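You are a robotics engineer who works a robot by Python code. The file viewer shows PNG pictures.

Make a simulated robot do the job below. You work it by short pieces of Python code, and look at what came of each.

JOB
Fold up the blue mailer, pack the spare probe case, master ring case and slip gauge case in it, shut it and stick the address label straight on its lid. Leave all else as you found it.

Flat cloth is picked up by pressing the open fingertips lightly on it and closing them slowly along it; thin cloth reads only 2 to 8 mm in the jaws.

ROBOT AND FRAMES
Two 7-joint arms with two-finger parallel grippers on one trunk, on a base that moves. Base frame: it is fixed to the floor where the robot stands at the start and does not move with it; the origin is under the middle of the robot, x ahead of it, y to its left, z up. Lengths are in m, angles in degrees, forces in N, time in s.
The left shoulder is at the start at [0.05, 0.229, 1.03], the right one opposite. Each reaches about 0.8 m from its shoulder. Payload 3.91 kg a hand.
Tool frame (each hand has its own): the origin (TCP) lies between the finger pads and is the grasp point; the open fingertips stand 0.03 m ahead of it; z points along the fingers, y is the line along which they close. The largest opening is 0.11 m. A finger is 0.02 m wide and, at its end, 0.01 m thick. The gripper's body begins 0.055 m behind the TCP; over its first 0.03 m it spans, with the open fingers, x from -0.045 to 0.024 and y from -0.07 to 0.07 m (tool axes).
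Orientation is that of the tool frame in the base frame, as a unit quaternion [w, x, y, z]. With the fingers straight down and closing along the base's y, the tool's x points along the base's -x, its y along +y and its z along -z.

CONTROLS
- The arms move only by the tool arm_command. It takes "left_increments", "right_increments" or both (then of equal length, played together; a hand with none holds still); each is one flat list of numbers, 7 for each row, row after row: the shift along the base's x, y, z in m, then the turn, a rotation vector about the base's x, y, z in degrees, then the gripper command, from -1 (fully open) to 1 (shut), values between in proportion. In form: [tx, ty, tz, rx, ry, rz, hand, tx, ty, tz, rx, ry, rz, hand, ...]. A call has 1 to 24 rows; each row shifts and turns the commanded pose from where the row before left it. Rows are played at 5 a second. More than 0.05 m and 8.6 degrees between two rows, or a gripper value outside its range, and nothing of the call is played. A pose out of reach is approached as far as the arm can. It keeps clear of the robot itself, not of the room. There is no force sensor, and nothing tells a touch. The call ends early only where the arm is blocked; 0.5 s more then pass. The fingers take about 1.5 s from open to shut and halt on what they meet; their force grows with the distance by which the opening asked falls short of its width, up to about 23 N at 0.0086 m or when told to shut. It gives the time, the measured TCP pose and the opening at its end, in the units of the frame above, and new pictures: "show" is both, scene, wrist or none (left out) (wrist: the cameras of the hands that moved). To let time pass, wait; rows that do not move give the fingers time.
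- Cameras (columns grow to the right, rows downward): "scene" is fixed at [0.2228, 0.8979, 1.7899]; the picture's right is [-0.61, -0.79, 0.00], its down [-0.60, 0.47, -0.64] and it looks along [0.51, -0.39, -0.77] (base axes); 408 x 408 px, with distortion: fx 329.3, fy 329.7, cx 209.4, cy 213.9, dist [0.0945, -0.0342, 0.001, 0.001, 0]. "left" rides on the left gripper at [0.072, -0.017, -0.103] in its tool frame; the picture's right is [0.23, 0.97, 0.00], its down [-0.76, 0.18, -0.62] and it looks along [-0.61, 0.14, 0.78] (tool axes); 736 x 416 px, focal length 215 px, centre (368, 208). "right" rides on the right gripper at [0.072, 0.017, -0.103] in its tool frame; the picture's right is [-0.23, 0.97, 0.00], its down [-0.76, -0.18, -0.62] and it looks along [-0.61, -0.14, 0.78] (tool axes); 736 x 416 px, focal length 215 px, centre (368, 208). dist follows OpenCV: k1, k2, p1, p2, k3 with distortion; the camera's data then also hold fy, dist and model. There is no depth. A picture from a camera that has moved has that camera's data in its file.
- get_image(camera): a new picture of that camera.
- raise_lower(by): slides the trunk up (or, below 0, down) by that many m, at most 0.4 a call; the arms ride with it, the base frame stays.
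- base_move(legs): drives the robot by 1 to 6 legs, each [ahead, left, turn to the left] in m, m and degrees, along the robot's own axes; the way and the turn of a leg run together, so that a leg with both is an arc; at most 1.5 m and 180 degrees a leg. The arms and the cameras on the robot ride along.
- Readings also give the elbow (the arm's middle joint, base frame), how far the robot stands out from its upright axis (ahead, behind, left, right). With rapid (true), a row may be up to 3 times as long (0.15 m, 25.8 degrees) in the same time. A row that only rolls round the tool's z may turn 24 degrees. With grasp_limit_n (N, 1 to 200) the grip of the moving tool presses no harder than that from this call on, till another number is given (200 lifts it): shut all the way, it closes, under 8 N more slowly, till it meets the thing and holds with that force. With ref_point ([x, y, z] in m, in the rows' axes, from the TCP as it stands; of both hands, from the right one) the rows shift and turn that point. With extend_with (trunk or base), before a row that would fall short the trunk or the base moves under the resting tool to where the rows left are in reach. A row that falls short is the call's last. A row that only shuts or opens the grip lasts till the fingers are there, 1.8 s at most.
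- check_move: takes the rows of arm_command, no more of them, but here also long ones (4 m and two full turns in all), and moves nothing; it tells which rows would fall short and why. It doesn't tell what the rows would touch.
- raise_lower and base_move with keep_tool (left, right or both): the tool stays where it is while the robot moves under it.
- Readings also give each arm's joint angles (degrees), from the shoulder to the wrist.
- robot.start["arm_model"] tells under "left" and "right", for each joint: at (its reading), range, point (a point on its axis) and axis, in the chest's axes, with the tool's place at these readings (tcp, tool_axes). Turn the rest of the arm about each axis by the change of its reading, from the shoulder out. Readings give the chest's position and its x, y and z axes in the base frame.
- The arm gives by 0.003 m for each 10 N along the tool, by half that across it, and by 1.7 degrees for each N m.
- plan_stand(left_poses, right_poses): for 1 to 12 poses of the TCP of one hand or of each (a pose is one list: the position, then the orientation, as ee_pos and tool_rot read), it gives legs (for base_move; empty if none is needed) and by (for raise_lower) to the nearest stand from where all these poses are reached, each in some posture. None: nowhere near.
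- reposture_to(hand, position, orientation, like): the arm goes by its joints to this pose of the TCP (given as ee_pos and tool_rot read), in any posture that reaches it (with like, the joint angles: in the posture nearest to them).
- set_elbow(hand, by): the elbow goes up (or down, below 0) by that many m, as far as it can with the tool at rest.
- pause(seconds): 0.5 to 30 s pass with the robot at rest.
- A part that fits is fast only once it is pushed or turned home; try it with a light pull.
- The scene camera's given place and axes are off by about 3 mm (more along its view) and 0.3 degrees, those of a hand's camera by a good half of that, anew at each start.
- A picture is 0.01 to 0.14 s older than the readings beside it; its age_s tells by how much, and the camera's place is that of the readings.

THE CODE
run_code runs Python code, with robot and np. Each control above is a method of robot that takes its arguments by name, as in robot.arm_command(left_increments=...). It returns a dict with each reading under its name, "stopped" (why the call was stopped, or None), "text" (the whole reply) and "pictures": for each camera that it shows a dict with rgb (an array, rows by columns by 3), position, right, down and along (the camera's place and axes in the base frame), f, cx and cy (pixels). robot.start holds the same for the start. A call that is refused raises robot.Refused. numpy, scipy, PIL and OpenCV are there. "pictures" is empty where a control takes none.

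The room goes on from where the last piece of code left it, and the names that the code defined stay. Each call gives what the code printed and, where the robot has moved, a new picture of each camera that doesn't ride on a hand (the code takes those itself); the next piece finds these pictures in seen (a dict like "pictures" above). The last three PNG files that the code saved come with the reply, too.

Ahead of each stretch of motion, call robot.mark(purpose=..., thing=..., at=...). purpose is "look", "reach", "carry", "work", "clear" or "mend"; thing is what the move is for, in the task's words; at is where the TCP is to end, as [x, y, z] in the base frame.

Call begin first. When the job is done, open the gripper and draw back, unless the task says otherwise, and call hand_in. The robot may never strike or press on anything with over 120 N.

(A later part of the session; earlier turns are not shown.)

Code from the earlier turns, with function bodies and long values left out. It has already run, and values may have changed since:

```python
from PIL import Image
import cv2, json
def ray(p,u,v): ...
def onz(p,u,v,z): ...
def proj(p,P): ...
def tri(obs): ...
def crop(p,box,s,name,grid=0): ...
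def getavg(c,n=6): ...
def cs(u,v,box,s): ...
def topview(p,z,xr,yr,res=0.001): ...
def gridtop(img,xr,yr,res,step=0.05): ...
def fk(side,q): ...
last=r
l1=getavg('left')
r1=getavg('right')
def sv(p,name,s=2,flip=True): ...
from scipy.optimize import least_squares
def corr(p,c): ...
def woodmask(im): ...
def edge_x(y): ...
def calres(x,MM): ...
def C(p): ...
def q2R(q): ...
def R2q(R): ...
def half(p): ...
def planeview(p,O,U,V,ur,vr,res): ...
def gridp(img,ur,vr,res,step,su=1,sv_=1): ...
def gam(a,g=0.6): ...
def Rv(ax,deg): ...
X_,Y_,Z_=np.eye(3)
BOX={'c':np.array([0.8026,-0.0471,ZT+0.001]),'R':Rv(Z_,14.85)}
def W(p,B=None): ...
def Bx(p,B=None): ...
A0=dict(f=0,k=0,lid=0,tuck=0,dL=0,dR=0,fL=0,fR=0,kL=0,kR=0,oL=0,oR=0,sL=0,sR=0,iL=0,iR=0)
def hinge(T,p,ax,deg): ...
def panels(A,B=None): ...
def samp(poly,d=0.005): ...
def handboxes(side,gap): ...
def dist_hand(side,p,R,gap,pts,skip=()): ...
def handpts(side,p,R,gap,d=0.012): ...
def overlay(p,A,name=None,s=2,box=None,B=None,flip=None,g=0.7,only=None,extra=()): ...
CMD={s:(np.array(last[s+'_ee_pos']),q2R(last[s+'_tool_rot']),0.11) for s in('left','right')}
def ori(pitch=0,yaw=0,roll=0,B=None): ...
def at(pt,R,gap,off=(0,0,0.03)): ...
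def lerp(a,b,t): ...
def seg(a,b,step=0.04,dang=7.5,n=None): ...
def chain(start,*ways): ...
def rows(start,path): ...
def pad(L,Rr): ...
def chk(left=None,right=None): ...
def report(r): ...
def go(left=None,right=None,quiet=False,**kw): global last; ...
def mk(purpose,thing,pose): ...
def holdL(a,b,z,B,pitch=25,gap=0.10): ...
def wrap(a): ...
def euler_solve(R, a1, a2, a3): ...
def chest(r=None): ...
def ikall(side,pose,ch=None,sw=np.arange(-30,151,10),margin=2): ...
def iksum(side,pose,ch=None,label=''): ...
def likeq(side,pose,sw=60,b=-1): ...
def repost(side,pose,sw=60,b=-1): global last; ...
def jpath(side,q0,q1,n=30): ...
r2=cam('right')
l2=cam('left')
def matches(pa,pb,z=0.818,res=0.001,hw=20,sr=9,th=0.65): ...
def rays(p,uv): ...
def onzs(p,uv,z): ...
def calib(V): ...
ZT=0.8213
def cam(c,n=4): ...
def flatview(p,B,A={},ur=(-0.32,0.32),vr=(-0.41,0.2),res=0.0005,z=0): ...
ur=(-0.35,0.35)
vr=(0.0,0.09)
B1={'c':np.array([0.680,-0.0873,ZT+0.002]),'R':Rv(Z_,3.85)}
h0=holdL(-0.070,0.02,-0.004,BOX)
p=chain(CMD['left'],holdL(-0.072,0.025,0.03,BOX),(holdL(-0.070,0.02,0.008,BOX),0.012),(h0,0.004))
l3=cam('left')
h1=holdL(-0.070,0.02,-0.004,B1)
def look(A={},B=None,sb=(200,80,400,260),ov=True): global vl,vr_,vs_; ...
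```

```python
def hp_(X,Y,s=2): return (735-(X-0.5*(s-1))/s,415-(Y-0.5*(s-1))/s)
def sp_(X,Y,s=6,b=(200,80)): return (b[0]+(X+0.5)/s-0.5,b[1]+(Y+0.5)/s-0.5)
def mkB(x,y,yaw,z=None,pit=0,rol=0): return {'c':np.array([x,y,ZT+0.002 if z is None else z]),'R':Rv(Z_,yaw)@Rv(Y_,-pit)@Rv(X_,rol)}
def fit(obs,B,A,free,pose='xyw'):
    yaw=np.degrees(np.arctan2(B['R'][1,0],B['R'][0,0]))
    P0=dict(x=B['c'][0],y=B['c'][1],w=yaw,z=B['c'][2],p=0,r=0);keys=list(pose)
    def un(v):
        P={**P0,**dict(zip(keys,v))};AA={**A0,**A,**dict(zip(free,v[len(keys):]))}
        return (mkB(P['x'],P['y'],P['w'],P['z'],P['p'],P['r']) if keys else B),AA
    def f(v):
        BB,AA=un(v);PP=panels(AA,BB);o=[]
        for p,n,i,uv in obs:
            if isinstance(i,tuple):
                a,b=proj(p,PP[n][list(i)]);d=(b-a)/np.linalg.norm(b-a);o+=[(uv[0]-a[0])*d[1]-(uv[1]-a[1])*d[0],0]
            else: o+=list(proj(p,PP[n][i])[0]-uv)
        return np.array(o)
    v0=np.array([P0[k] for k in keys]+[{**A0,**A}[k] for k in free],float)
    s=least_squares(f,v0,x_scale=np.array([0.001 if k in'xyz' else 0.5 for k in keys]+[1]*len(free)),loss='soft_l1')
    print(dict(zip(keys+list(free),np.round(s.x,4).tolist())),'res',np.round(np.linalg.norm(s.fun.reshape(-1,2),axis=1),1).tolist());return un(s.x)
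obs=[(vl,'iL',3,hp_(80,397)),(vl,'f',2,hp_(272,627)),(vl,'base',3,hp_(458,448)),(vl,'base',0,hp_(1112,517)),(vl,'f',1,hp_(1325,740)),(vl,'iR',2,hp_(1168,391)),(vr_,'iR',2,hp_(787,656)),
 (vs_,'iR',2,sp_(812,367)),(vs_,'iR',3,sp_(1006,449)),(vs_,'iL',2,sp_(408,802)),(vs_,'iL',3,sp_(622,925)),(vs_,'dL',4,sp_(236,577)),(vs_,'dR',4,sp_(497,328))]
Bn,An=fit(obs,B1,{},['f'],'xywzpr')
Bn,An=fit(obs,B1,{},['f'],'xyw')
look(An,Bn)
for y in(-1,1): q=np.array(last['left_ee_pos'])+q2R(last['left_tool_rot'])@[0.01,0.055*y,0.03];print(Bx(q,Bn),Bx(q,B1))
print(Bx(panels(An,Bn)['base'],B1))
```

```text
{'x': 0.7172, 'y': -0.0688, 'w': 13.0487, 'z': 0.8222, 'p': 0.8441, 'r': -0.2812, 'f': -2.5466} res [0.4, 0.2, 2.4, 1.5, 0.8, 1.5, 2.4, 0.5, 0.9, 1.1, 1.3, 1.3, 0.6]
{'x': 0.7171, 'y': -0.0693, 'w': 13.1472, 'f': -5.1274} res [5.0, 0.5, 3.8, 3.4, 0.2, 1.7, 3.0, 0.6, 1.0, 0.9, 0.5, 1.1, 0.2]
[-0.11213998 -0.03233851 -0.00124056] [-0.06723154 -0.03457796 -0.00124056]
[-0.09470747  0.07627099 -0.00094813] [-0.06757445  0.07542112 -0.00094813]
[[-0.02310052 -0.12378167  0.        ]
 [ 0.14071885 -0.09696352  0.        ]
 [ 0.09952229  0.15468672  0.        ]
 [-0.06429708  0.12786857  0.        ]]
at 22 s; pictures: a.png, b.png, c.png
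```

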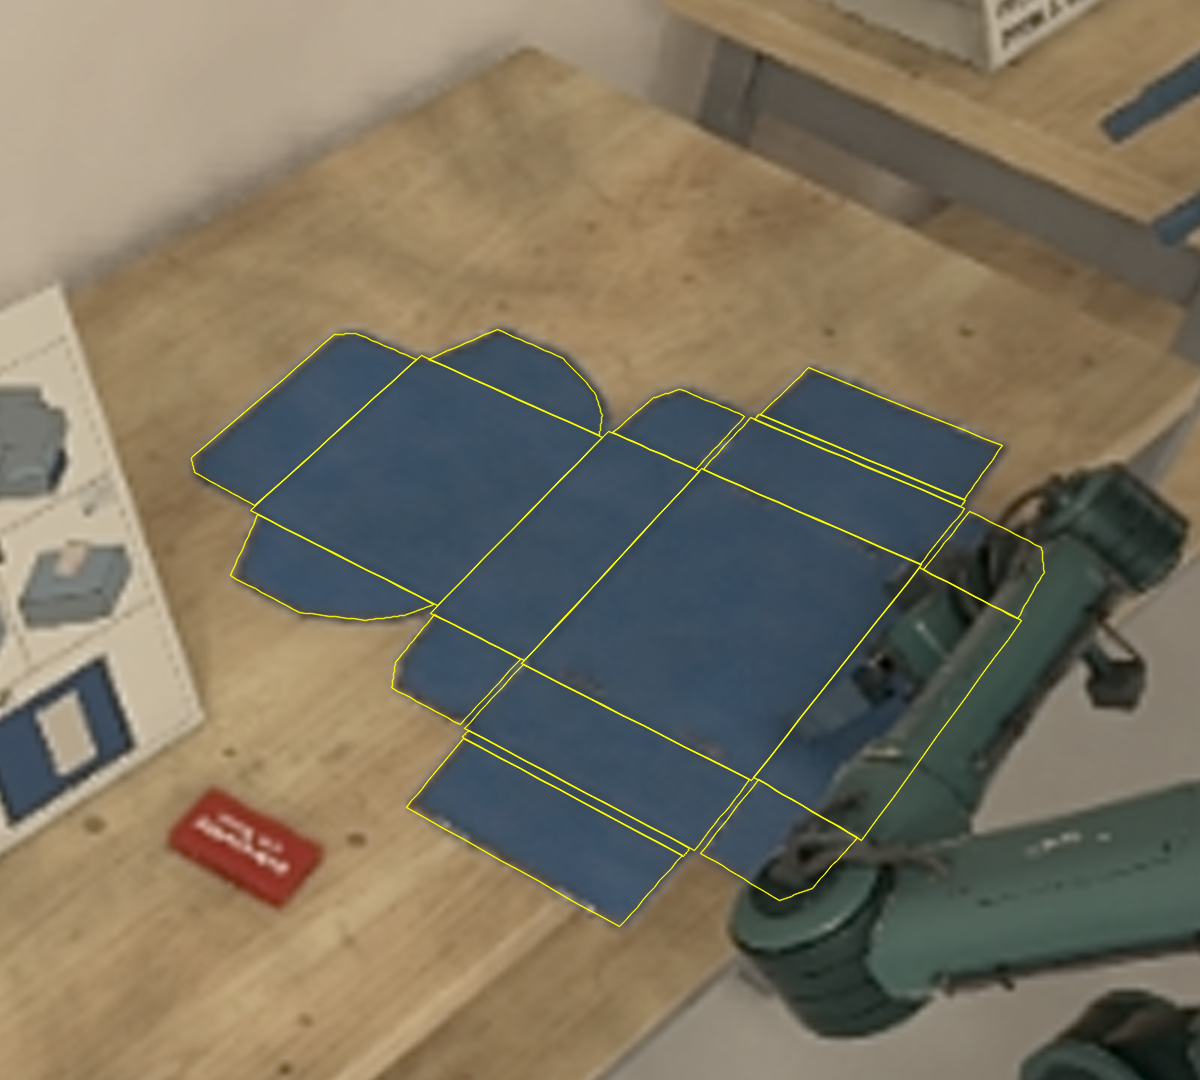

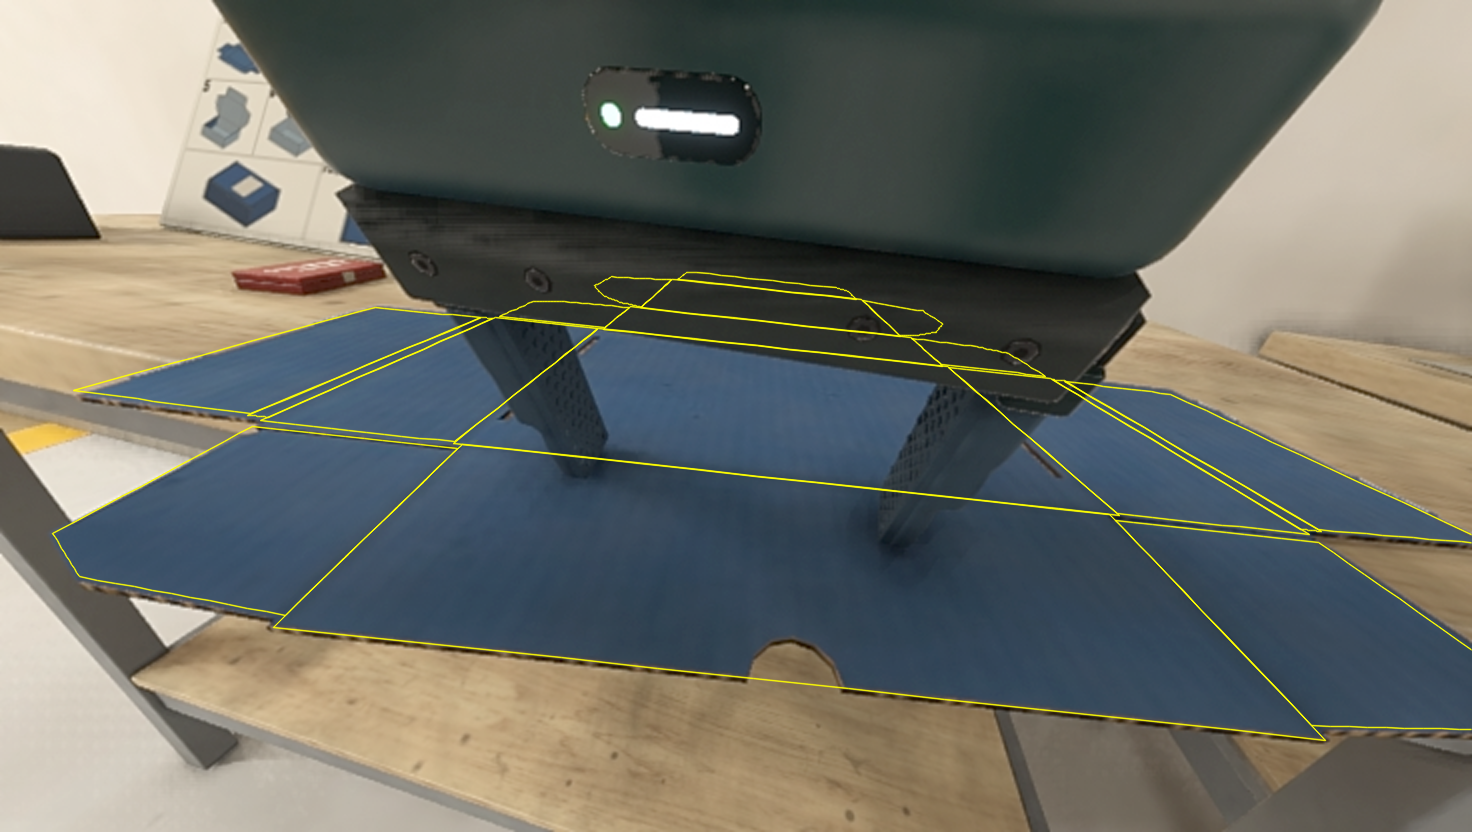

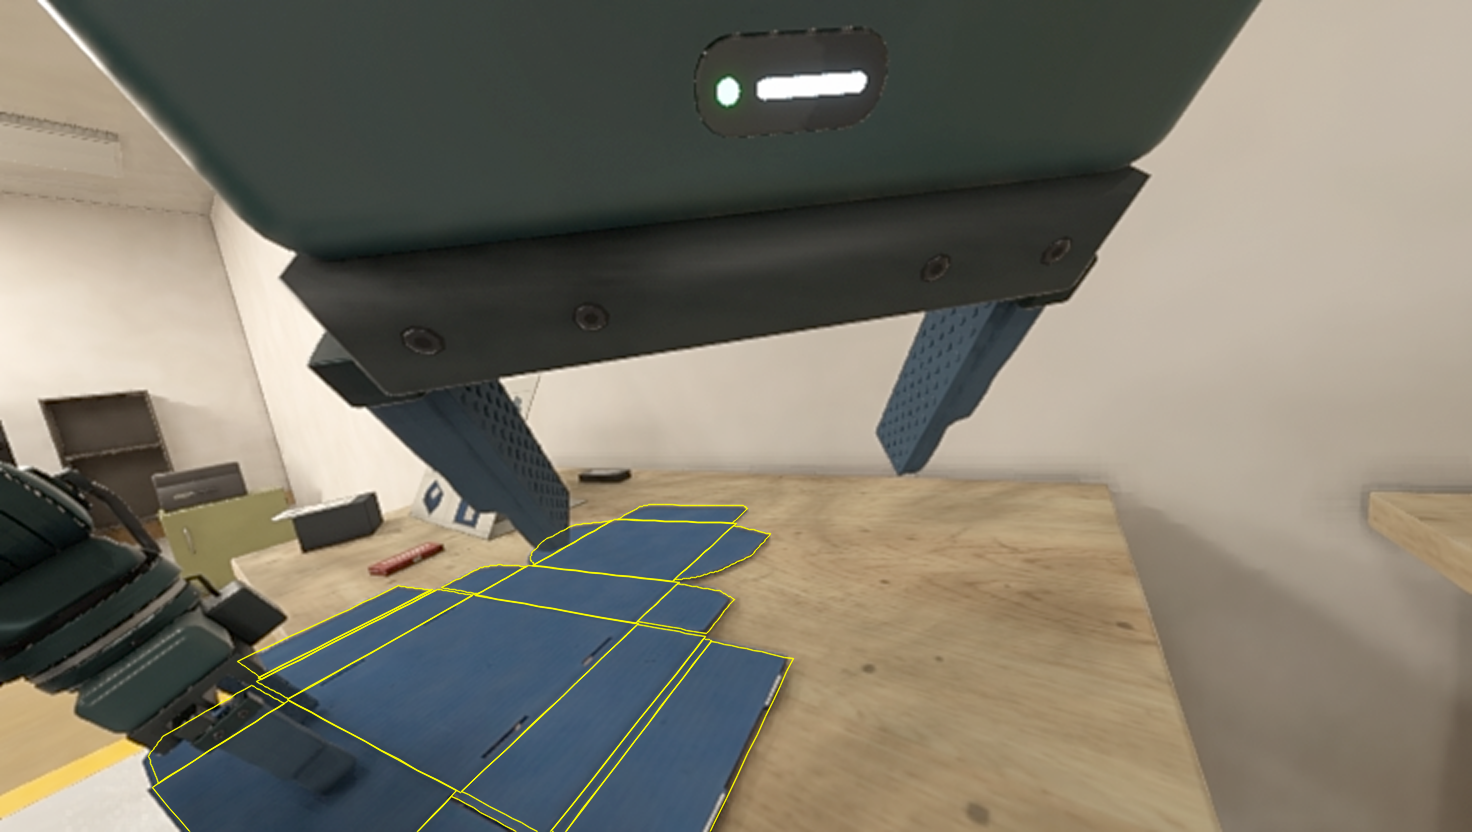

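```python
h2=holdL(-0.068,0.02,-0.0135,B1,pitch=35)
p=seg(CMD['left'],h2,n=8);chk(left=p)
mk('work','blue mailer',h2)
go(left=p)
look(ov=False)
```

```text
every row is in reach
left [ 0.6023 -0.0724  0.8429] err mm [0.5 0.1 2.8] deg [ 0.1 -0.2 -0.1] gap 0.0998 q [38.1, 23.2, -79.7, 120.4, 7.1, -97.8, 80.9] elb [0.4432, 0.2146, 0.9525]
right [ 0.7138 -0.4298  1.0275] err mm [ 0.1  1.  -0.7] deg [-0.2  0.1 -0. ] gap 0.1098 q [9.0, 65.8, 3.7, 114.5, 89.1, -69.4, -22.2] elb [0.3658, -0.6411, 1.0602]
t 24.4 chest [0.236, -0.1375, 1.1809] stopped None
at 24 s; pictures: scene, a.png, b.png, c.png
```

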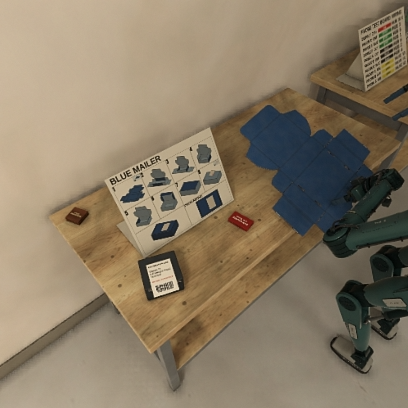

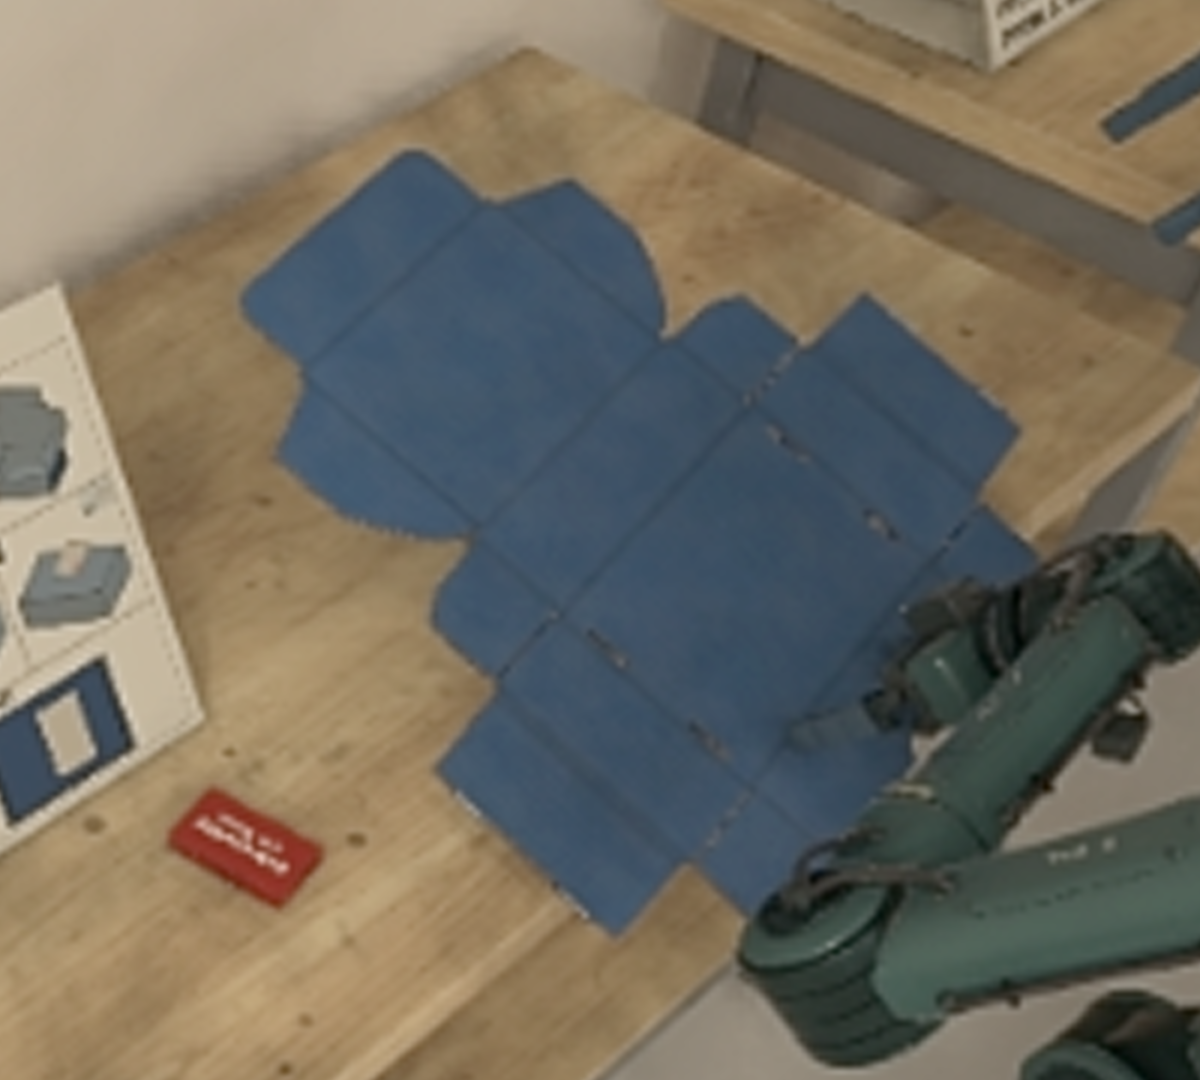

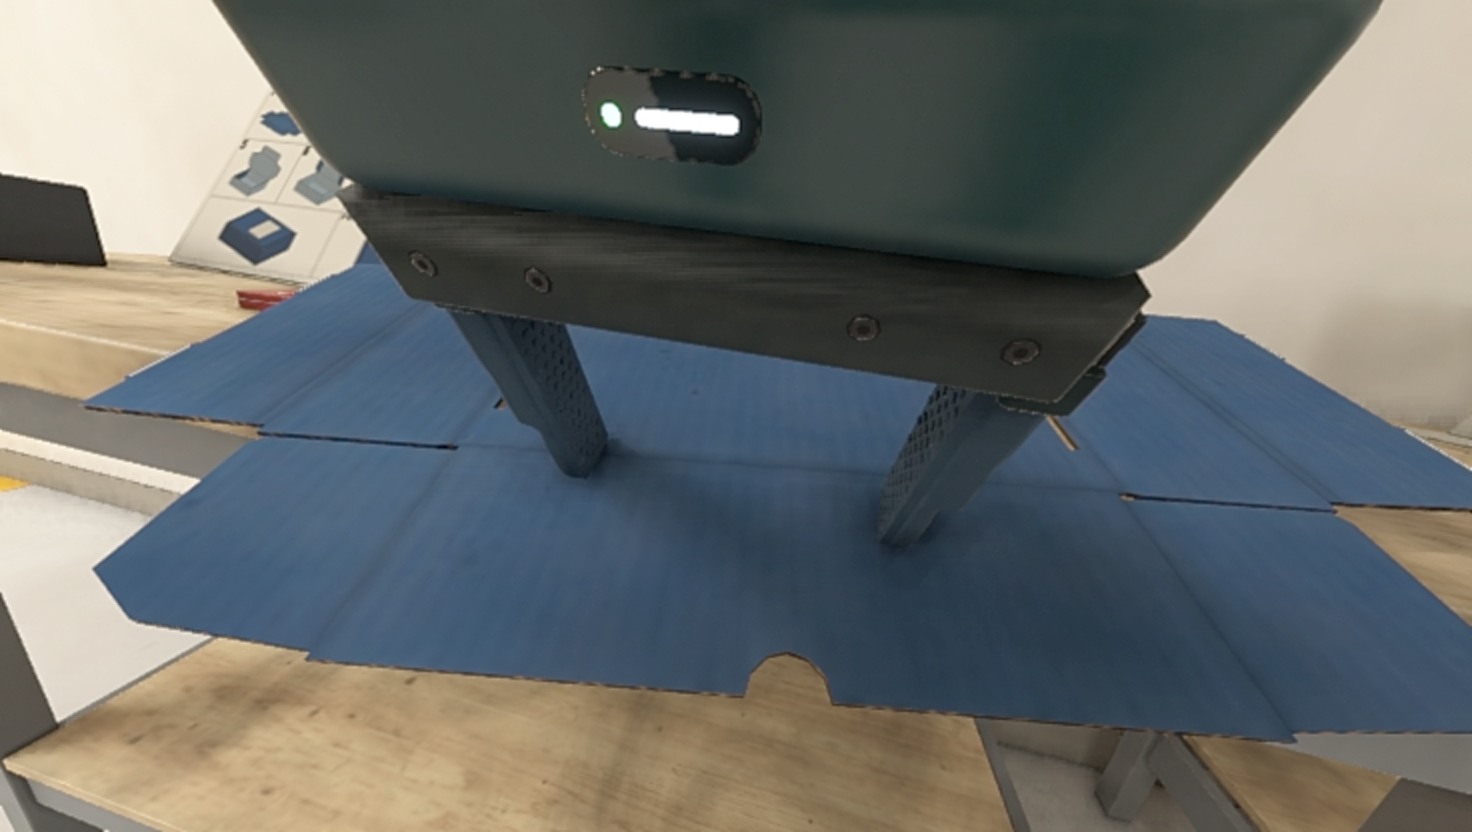

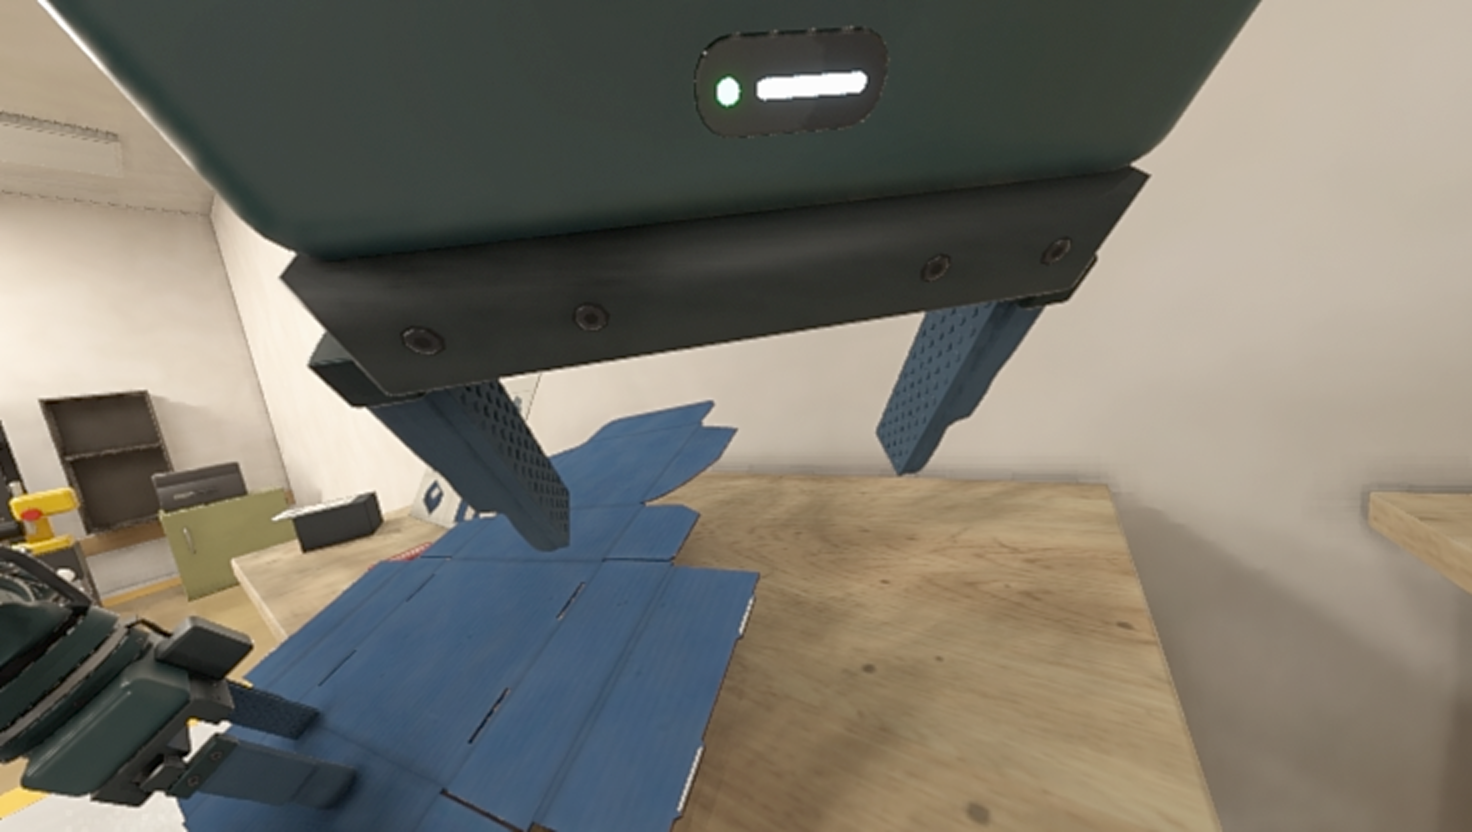

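```python
obs=[(vl,'iL',3,hp_(84,403)),(vl,'f',2,hp_(306,657)),(vl,'base',3,hp_(457,447)),(vl,'base',0,hp_(1122,496)),(vl,'f',1,hp_(1296,741)),(vl,'iR',2,hp_(1215,321)),(vr_,'iR',2,hp_(757,573)),(vr_,'dR',4,hp_(737,429)),(vr_,'base',1,hp_(604,560)),(vr_,'k',1,hp_(643,505)),
 (vs_,'iR',2,sp_(866,292)),(vs_,'iR',3,sp_(1022,432)),(vs_,'iL',2,sp_(435,769)),(vs_,'iL',3,sp_(617,938)),(vs_,'dL',4,sp_(274,458)),(vs_,'dR',4,sp_(571,179)),(vs_,'lid',2,sp_(300,372)),(vs_,'lid',1,sp_(494,203))]
Bs,As=fit(obs,Bn,{},['f','k','lid'],'xywzpr')
overlay(vs_,As,'a.png',s=6,box=(200,80,400,260),B=Bs);overlay(vr_,As,'b.png',flip=2,B=Bs)
BOX=Bn
PP=panels(As,Bs)
for n in('base','k','kR','dR','lid','iR'): print(n,np.round(Bx(PP[n])*1000).astype(int).tolist())
```

```text
{'x': 0.7097, 'y': -0.0696, 'w': 13.9302, 'z': 0.8547, 'p': 24.0181, 'r': -4.0049, 'f': -0.9969, 'k': -5.7679, 'lid': 2.99} res [0.9, 0.5, 2.5, 2.0, 0.4, 1.4, 3.8, 1.4, 2.4, 3.1, 0.7, 1.0, 1.3, 1.6, 0.9, 1.0, 0.8, 1.7]
base [[-85, -127, 6], [67, -125, 73], [70, 130, 57], [-81, 128, -11]]
k [[67, -121, 73], [137, -121, 96], [141, 127, 80], [70, 126, 57]]
kR [[70, -121, 74], [134, -121, 95], [130, -176, 98], [119, -198, 96], [68, -198, 79]]
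dR [[140, -112, 97], [149, -134, 102], [165, -154, 110], [202, -176, 126], [257, -175, 147], [279, -110, 151]]
lid [[137, -112, 96], [285, -110, 153], [289, 119, 139], [141, 118, 81]]
iR [[-82, -209, 13], [61, -207, 77], [57, -281, 80], [-80, -282, 19]]
at 24 s; pictures: a.png, b.png
```

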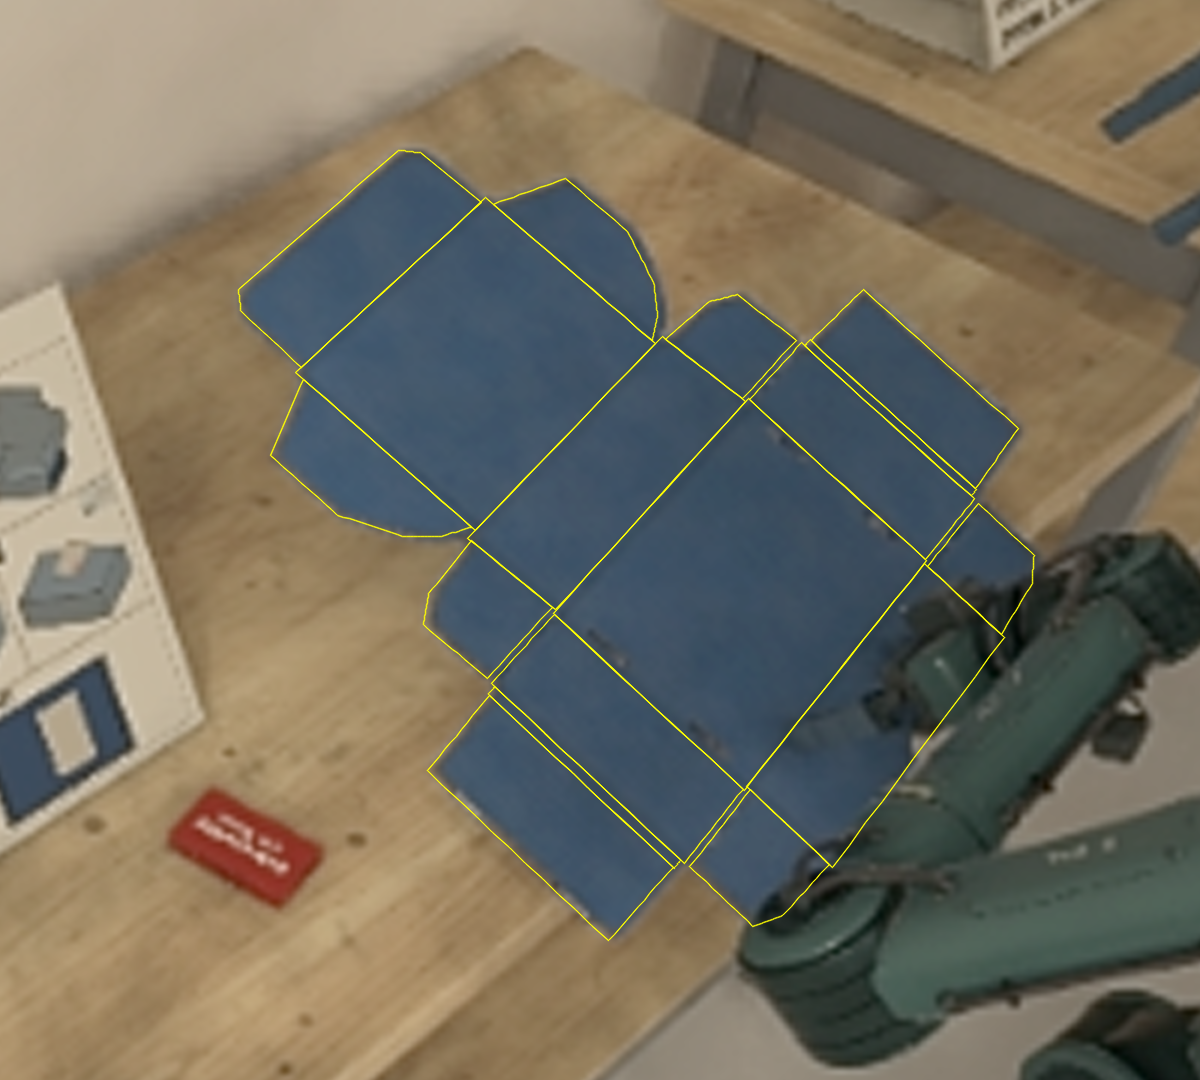

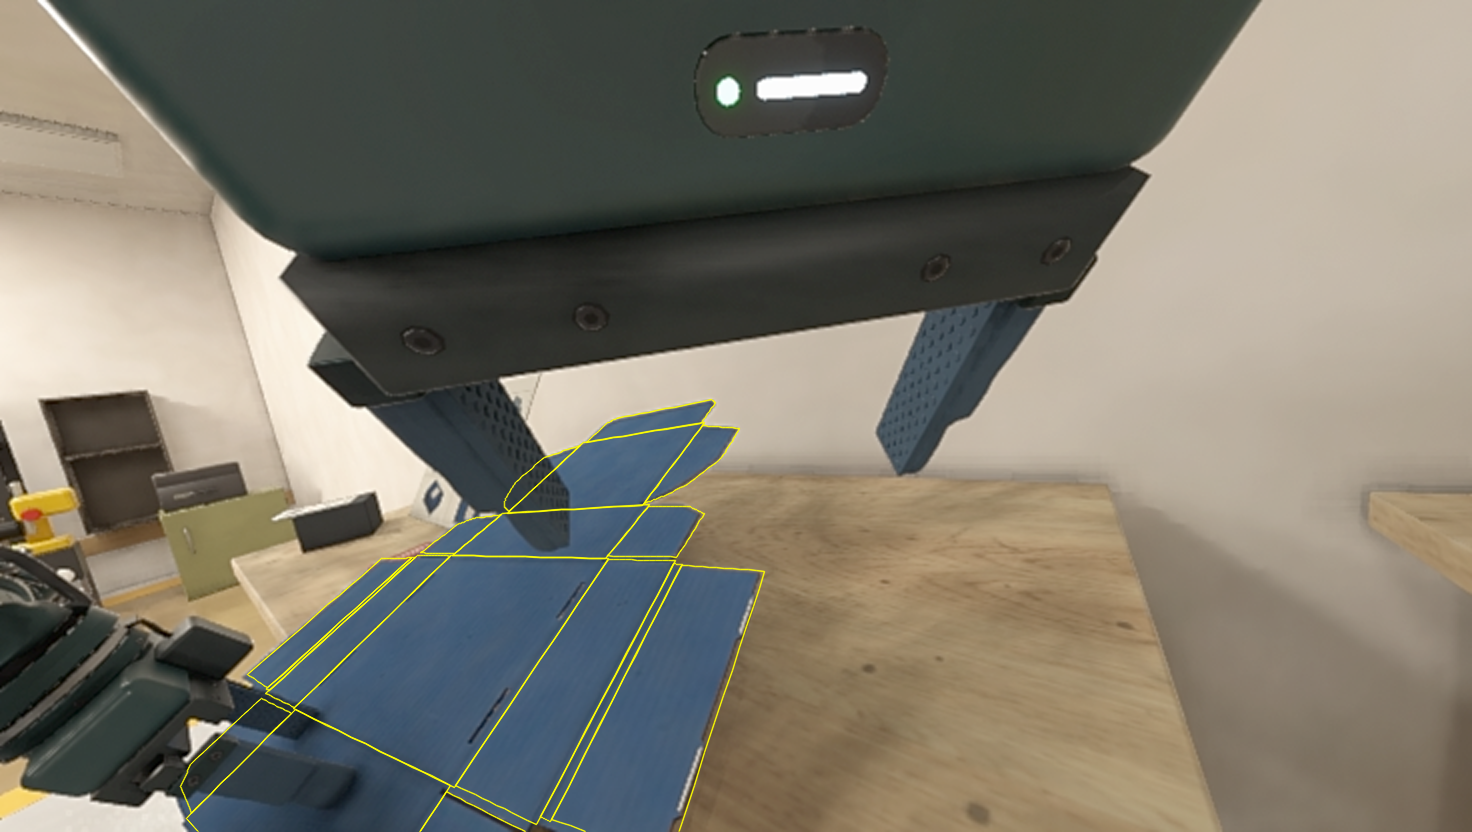

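```python
def pts_of(A,B=None,d=0.005): return {n:samp(p,d) for n,p in panels(A,B).items()}
def clear(side,pose,PT,skip=()):
    o={n:dist_hand(side,*pose,v,skip) for n,v in PT.items()};return sorted([(round(v[0]*1000,1),n,v[1]) for n,v in o.items()])
def tableclear(side,pose):
    h=handpts(side,*pose,d=0.02);q=Bx(h,B1);k=q[:,0]>-0.043
    return np.where(k,h[:,2]-ZT,np.maximum(h[:,2]-ZT,-0.043-q[:,0])).min()
def reach(side,pose):
    c,Rc=chest();return np.linalg.norm(pose[0]-0.19*pose[1][:,2]-(c+Rc@[0.05,0.229*(1 if side=='left' else -1),0]))
PT=pts_of(As,Bs)
for a,b in[(0.185,-0.13),(0.2,-0.135)]:
  for pit in(70,80):
    for yaw in(50,60,70):
      for roll in(0,90,-90):
        for z in np.arange(0.12,0.04,-0.004):
            pose=at(W([a,b,z]),ori(pit,yaw,roll),0)
            c=clear('right',pose,{k:PT[k] for k in('dR','lid','k')})
            if c[0][0]>4: break
        k=[x for x in ikall('right',pose) if x[1][5]<0]
        print(a,b,round(z,3),pit,yaw,roll,'reach %.3f'%reach('right',pose),len(k),'tbl %.3f'%tableclear('right',pose),clear('right',pose,PT)[:3])
```

```text
0.185 -0.13 0.076 70 50 0 reach 0.569 15 tbl 0.029 [(np.float64(-17.8), 'iR', 'cam'), (np.float64(-10.0), 'kR', 'body'), (np.float64(-2.2), 'sR', 'cam')]
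0.185 -0.13 0.072 70 50 90 reach 0.571 15 tbl 0.037 [(np.float64(-13.2), 'kR', 'body'), (np.float64(-10.3), 'iR', 'up'), (np.float64(7.2), 'dR', 'fin+')]
0.185 -0.13 0.072 70 50 -90 reach 0.571 11 tbl 0.037 [(np.float64(-15.0), 'kR', 'body'), (np.float64(-13.1), 'iR', 'up'), (np.float64(4.8), 'sR', 'up')]
0.185 -0.13 0.08 70 60 0 reach 0.599 15 tbl 0.033 [(np.float64(-6.6), 'kR', 'body'), (np.float64(-2.6), 'iR', 'cam'), (np.float64(5.5), 'dR', 'fin+')]
0.185 -0.13 0.076 70 60 90 reach 0.600 15 tbl 0.041 [(np.float64(-0.5), 'kR', 'body'), (np.float64(5.2), 'dR', 'fin+'), (np.float64(7.1), 'iR', 'up')]
0.185 -0.13 0.076 70 60 -90 reach 0.600 3 tbl 0.041 [(np.float64(-11.8), 'kR', 'body'), (np.float64(2.7), 'iR', 'up'), (np.float64(5.2), 'dR', 'fin-')]
0.185 -0.13 0.08 70 70 0 reach 0.632 0 tbl 0.033 [(np.float64(-3.7), 'kR', 'body'), (np.float64(7.1), 'dR', 'fin+'), (np.float64(19.5), 'iR', 'up')]
0.185 -0.13 0.076 70 70 90 reach 0.633 0 tbl 0.041 [(np.float64(6.5), 'dR', 'fin+'), (np.float64(14.7), 'kR', 'body'), (np.float64(21.1), 'iR', 'wrist')]
0.185 -0.13 0.076 70 70 -90 reach 0.633 0 tbl 0.041 [(np.float64(-3.4), 'kR', 'body'), (np.float64(6.5), 'dR', 'fin-'), (np.float64(21.1), 'iR', 'wrist')]
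0.185 -0.13 0.084 80 50 0 reach 0.576 15 tbl 0.013 [(np.float64(-14.7), 'kR', 'body'), (np.float64(-12.9), 'iR', 'wrist'), (np.float64(-6.5), 'oR', 'up')]
0.185 -0.13 0.08 80 50 90 reach 0.578 15 tbl 0.028 [(np.float64(-16.5), 'iR', 'wrist'), (np.float64(-12.8), 'kR', 'body'), (np.float64(5.8), 'dR', 'fin+')]
0.185 -0.13 0.08 80 50 -90 reach 0.578 5 tbl 0.028 [(np.float64(-16.5), 'iR', 'wrist'), (np.float64(-14.7), 'kR', 'body'), (np.float64(4.8), 'sR', 'up')]
0.185 -0.13 0.084 80 60 0 reach 0.608 15 tbl 0.013 [(np.float64(-13.3), 'kR', 'body'), (np.float64(-12.5), 'iR', 'wrist'), (np.float64(-1.8), 'sR', 'up')]
0.185 -0.13 0.08 80 60 90 reach 0.610 0 tbl 0.028 [(np.float64(-14.4), 'iR', 'wrist'), (np.float64(-0.5), 'kR', 'body'), (np.float64(7.3), 'dR', 'fin+')]
0.185 -0.13 0.08 80 60 -90 reach 0.610 0 tbl 0.028 [(np.float64(-14.4), 'iR', 'wrist'), (np.float64(-12.3), 'kR', 'body'), (np.float64(7.3), 'dR', 'fin-')]
0.185 -0.13 0.088 80 70 0 reach 0.641 0 tbl 0.017 [(np.float64(-7.4), 'kR', 'body'), (np.float64(4.3), 'iR', 'up'), (np.float64(5.0), 'dR', 'fin+')]
0.185 -0.13 0.084 80 70 90 reach 0.642 0 tbl 0.032 [(np.float64(5.1), 'dR', 'fin+'), (np.float64(14.8), 'kR', 'body'), (np.float64(15.0), 'iR', 'cam')]
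0.185 -0.13 0.084 80 70 -90 reach 0.642 0 tbl 0.032 [(np.float64(-2.8), 'kR', 'body'), (np.float64(5.1), 'dR', 'fin-'), (np.float64(18.8), 'iR', 'wrist')]
0.2 -0.135 0.08 70 50 0 reach 0.583 15 tbl 0.033 [(np.float64(-7.6), 'iR', 'cam'), (np.float64(-7.5), 'kR', 'body'), (np.float64(4.9), 'dR', 'fin+')]
0.2 -0.135 0.076 70 50 90 reach 0.584 15 tbl 0.041 [(np.float64(-2.1), 'kR', 'body'), (np.float64(-0.7), 'iR', 'up'), (np.float64(5.2), 'dR', 'fin+')]
0.2 -0.135 0.076 70 50 -90 reach 0.584 9 tbl 0.041 [(np.float64(-14.8), 'kR', 'body'), (np.float64(-3.2), 'iR', 'up'), (np.float64(5.2), 'dR', 'fin-')]
0.2 -0.135 0.084 70 60 0 reach 0.612 0 tbl 0.037 [(np.float64(-4.0), 'kR', 'body'), (np.float64(4.1), 'dR', 'fin+'), (np.float64(10.3), 'iR', 'cam')]
0.2 -0.135 0.08 70 60 90 reach 0.614 0 tbl 0.045 [(np.float64(4.5), 'dR', 'fin+'), (np.float64(15.0), 'kR', 'body'), (np.float64(15.8), 'iR', 'wrist')]
0.2 -0.135 0.08 70 60 -90 reach 0.614 0 tbl 0.045 [(np.float64(-6.0), 'kR', 'body'), (np.float64(4.5), 'dR', 'fin-'), (np.float64(15.8), 'iR', 'wrist')]
0.2 -0.135 0.084 70 70 0 reach 0.646 0 tbl 0.037 [(np.float64(-1.7), 'kR', 'body'), (np.float64(6.7), 'dR', 'fin+'), (np.float64(27.8), 'lid', 'tip+')]
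0.2 -0.135 0.08 70 70 90 reach 0.647 0 tbl 0.045 [(np.float64(7.0), 'dR', 'fin+'), (np.float64(28.8), 'kR', 'cam'), (np.float64(30.8), 'lid', 'tip+')]
0.2 -0.135 0.08 70 70 -90 reach 0.647 0 tbl 0.045 [(np.float64(7.0), 'dR', 'fin-'), (np.float64(9.6), 'kR', 'body'), (np.float64(30.8), 'lid', 'tip-')]
0.2 -0.135 0.088 80 50 0 reach 0.589 15 tbl 0.017 [(np.float64(-14.0), 'kR', 'body'), (np.float64(-9.0), 'iR', 'wrist'), (np.float64(-1.7), 'oR', 'up')]
0.2 -0.135 0.084 80 50 90 reach 0.591 15 tbl 0.032 [(np.float64(-12.5), 'iR', 'wrist'), (np.float64(-2.1), 'kR', 'body'), (np.float64(5.0), 'dR', 'fin+')]
0.2 -0.135 0.084 80 50 -90 reach 0.591 5 tbl 0.032 [(np.float64(-14.6), 'kR', 'body'), (np.float64(-12.5), 'iR', 'wrist'), (np.float64(5.0), 'dR', 'fin-')]
0.2 -0.135 0.088 80 60 0 reach 0.621 0 tbl 0.017 [(np.float64(-12.2), 'kR', 'body'), (np.float64(1.1), 'iR', 'wrist'), (np.float64(6.9), 'dR', 'fin+')]
0.2 -0.135 0.084 80 60 90 reach 0.623 0 tbl 0.032 [(np.float64(1.1), 'iR', 'wrist'), (np.float64(7.7), 'dR', 'fin+'), (np.float64(9.6), 'kR', 'cam')]
0.2 -0.135 0.084 80 60 -90 reach 0.623 0 tbl 0.032 [(np.float64(-6.0), 'kR', 'body'), (np.float64(1.1), 'iR', 'wrist'), (np.float64(7.7), 'dR', 'fin-')]
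0.2 -0.135 0.092 80 70 0 reach 0.654 0 tbl 0.021 [(np.float64(-4.1), 'kR', 'body'), (np.float64(5.6), 'dR', 'fin+'), (np.float64(19.0), 'iR', 'up')]
0.2 -0.135 0.088 80 70 90 reach 0.656 0 tbl 0.036 [(np.float64(6.2), 'dR', 'fin+'), (np.float64(21.2), 'iR', 'cam'), (np.float64(21.6), 'sR', 'cam')]
0.2 -0.135 0.088 80 70 -90 reach 0.656 0 tbl 0.036 [(np.float64(6.2), 'dR', 'fin-'), (np.float64(9.7), 'kR', 'body'), (np.float64(25.6), 'lid', 'tip-')]
at 24 s; pictures: none, as the robot has not moved
```

```python
PT=pts_of(As,Bs,0.008);sub={k:PT[k] for k in('dR','lid','k','kR','iR','oR','sR')}
res=[]
for a in(0.2,0.215,0.23):
 for b in(-0.135,-0.15):
  for pit in(55,65,75):
    for yaw in(35,45,55):
      for roll in(45,70,90):
        pose=at(W([a,b,0.09]),ori(pit,yaw,roll),0)
        if reach('right',pose)>0.603: continue
        for z in np.arange(0.12,0.04,-0.004):
            pose=at(W([a,b,z]),ori(pit,yaw,roll),0)
            c=dist_hand('right',*pose,PT['dR'])
            if c[0]>0.004: break
        cl=clear('right',pose,{k:v for k,v in sub.items() if k!='dR'})
        res.append((min(cl[0][0],(0.605-reach('right',pose))*1000),a,b,round(z,3),pit,yaw,roll,round(reach('right',pose),3),c[1],float(cl[0][0]),cl[0][1:]))
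res.sort(reverse=True)
for x in res[:14]: print(x)
print(ori(70,50,90)[:,0])
```

```text
(np.float64(19.098486531630932), 0.215, -0.15, np.float64(0.072), 55, 45, 70, np.float64(0.586), 'fin+', 21.0, ('kR', 'up'))
(np.float64(15.8), 0.215, -0.15, np.float64(0.084), 65, 45, 70, np.float64(0.581), 'fin+', 15.8, ('kR', 'cam'))
(np.float64(10.3), 0.215, -0.15, np.float64(0.068), 55, 45, 90, np.float64(0.587), 'fin+', 10.3, ('kR', 'body'))
(np.float64(9.6), 0.2, -0.15, np.float64(0.072), 55, 45, 70, np.float64(0.572), 'fin+', 9.6, ('kR', 'body'))
(np.float64(9.489098013734875), 0.23, -0.15, np.float64(0.084), 65, 45, 70, np.float64(0.596), 'fin+', 11.0, ('kR', 'cam'))
(np.float64(9.3), 0.215, -0.15, np.float64(0.08), 65, 45, 90, np.float64(0.583), 'fin+', 9.3, ('iR', 'up'))
(np.float64(8.886446625510969), 0.2, -0.135, np.float64(0.076), 65, 55, 70, np.float64(0.596), 'fin+', 9.8, ('kR', 'cam'))
(np.float64(8.473499425770692), 0.2, -0.15, np.float64(0.084), 65, 55, 70, np.float64(0.597), 'fin+', 16.9, ('sR', 'cam'))
(np.float64(8.263366765679958), 0.23, -0.15, np.float64(0.08), 65, 45, 90, np.float64(0.597), 'fin+', 11.9, ('kR', 'up'))
(np.float64(8.255843521348893), 0.2, -0.15, np.float64(0.076), 55, 55, 90, np.float64(0.597), 'fin+', 15.6, ('kR', 'body'))
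(np.float64(8.255843521348893), 0.2, -0.15, np.float64(0.076), 55, 55, 70, np.float64(0.597), 'fin+', 24.4, ('kR', 'body'))
(np.float64(8.255843521348893), 0.2, -0.15, np.float64(0.076), 55, 55, 45, np.float64(0.597), 'fin+', 11.8, ('iR', 'cam'))
(np.float64(7.503049438576714), 0.2, -0.135, np.float64(0.064), 55, 55, 70, np.float64(0.597), 'fin+', 13.8, ('kR', 'body'))
(np.float64(7.249850734713403), 0.2, -0.15, np.float64(0.08), 65, 55, 90, np.float64(0.598), 'fin+', 12.3, ('iR', 'up'))
[-8.92169722e-01  4.51700329e-01 -2.08653677e-16]
at 24 s; pictures: none, as the robot has not moved
```

```python
def handwire(side,p,R,gap):
    out=[]
    for n,(lo,hi) in handboxes(side,gap).items():
        for z in(lo[2],hi[2]): out.append(np.array([[lo[0],lo[1],z],[hi[0],lo[1],z],[hi[0],hi[1],z],[lo[0],hi[1],z]])@R.T+p)
        for x in(lo[0],hi[0]): out.append(np.array([[x,lo[1],lo[2]],[x,hi[1],lo[2]],[x,hi[1],hi[2]],[x,lo[1],hi[2]]])@R.T+p)
    return out
def meas(s): return (np.array(last[s+'_ee_pos']),q2R(last[s+'_tool_rot']),last[s+'_finger_gap'])
overlay(vr_,None,'a.png',s=5,box=(535,0,736,170),flip=2,extra=handwire('left',*meas('left')))
overlay(vs_,None,'b.png',s=10,box=(310,150,408,230),extra=handwire('left',*meas('left')))
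Rl=ori(60,47,70)
u0=at(W([0.21,-0.148,0.079]),Rl,0)
pre=at(W([0.16,-0.245,0.10]),ori(58,47,65),0)
pR=chain(CMD['right'],at(W([0.09,-0.29,0.14]),ori(52,45,45),0),pre,(u0,0.02))
for x in pR: print(np.round(Bx(x[0]),3),round(x[2],3),clear('right',x,PT)[:2],round(reach('right',x),3),round(tableclear('right',x),3))
chk(right=pR)
```

```text
[-0.059 -0.344  0.197] 0.092 [(np.float64(139.2), 'iR', 'tip+'), (np.float64(166.1), 'sR', 'tip+')] 0.386 0.166
[-0.033 -0.336  0.189] 0.073 [(np.float64(120.0), 'iR', 'tip-'), (np.float64(150.4), 'sR', 'tip+')] 0.407 0.155
[-0.006 -0.329  0.182] 0.055 [(np.float64(97.6), 'iR', 'tip-'), (np.float64(134.4), 'sR', 'tip+')] 0.429 0.146
[ 0.02  -0.322  0.174] 0.037 [(np.float64(76.6), 'iR', 'tip-'), (np.float64(118.4), 'sR', 'tip+')] 0.451 0.139
[ 0.047 -0.314  0.166] 0.018 [(np.float64(61.4), 'iR', 'tip-'), (np.float64(104.6), 'sR', 'tip+')] 0.474 0.134
[ 0.073 -0.307  0.158] 0.0 [(np.float64(57.9), 'iR', 'tip-'), (np.float64(98.1), 'sR', 'tip+')] 0.497 0.131
[ 0.096 -0.292  0.144] 0.0 [(np.float64(60.2), 'iR', 'tip-'), (np.float64(75.5), 'kR', 'tip+')] 0.516 0.117
[ 0.12  -0.278  0.13 ] 0.0 [(np.float64(56.1), 'kR', 'tip+'), (np.float64(64.9), 'iR', 'fin-')] 0.535 0.103
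[ 0.143 -0.264  0.116] 0.0 [(np.float64(50.0), 'kR', 'tip+'), (np.float64(52.8), 'iR', 'cam')] 0.555 0.085
[ 0.151 -0.248  0.112] 0.0 [(np.float64(45.8), 'kR', 'tip+'), (np.float64(46.0), 'iR', 'up')] 0.559 0.08
[ 0.159 -0.231  0.109] 0.0 [(np.float64(35.7), 'iR', 'up'), (np.float64(43.3), 'kR', 'tip+')] 0.562 0.076
[ 0.167 -0.215  0.105] 0.0 [(np.float64(31.0), 'iR', 'up'), (np.float64(31.5), 'dR', 'tip+')] 0.567 0.072
[ 0.176 -0.199  0.101] 0.0 [(np.float64(23.6), 'dR', 'tip+'), (np.float64(27.5), 'iR', 'up')] 0.572 0.068
[ 0.184 -0.183  0.098] 0.0 [(np.float64(11.3), 'dR', 'fin+'), (np.float64(23.4), 'kR', 'body')] 0.577 0.064
[ 0.192 -0.167  0.094] 0.0 [(np.float64(4.1), 'dR', 'fin+'), (np.float64(18.8), 'kR', 'body')] 0.583 0.059
every row is in reach
at 24 s; pictures: scene, a.png, b.png
```

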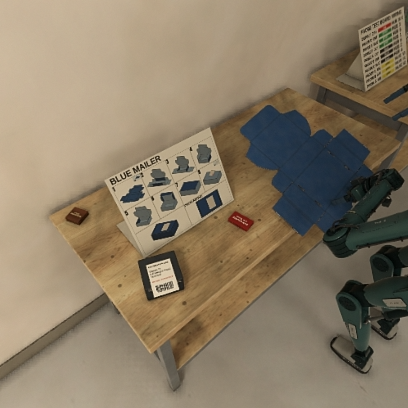

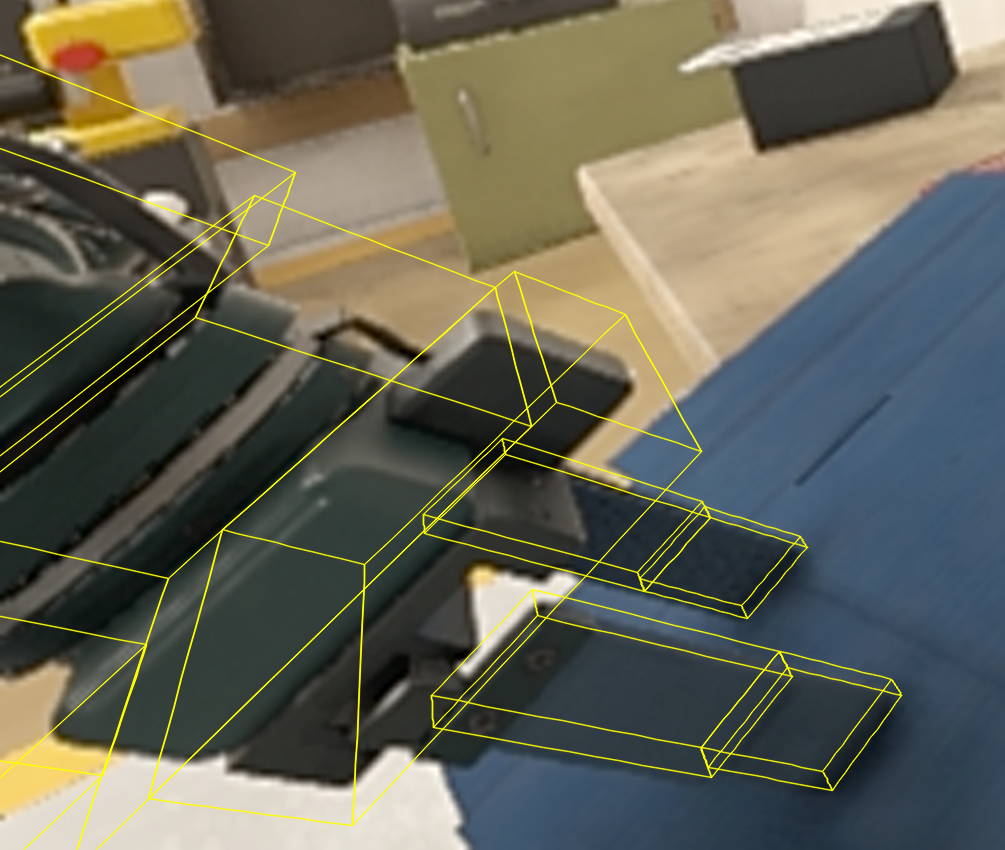

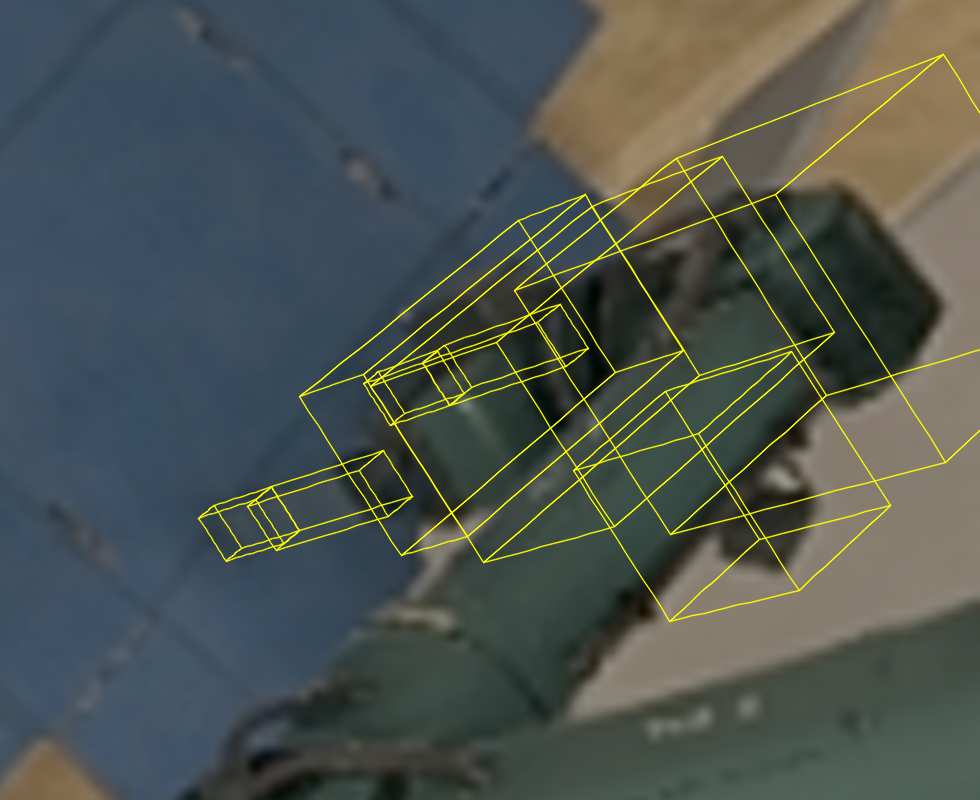

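```python
mk('reach','blue mailer lid',u0)
go(right=pR)
look(As,Bs)
```

```text
left [ 0.6021 -0.0726  0.843 ] err mm [ 0.3 -0.1  2.9] deg [ 0.1 -0.2 -0.1] gap 0.0998 q [38.1, 23.2, -79.8, 120.4, 7.0, -97.9, 81.0] elb [0.4468, 0.2128, 0.9515]
right [ 0.9441 -0.1889  0.9173] err mm [ 1.8 -0.7  0. ] deg [-0.1 -0.3  0.3] gap 0.0001 q [54.3, 10.5, -25.3, 43.0, 76.5, -55.7, 7.3] elb [0.5668, -0.3895, 1.0167]
t 27.9 chest [0.2359, -0.1376, 1.1809] stopped None
at 28 s; pictures: scene, a.png, b.png, c.png
```

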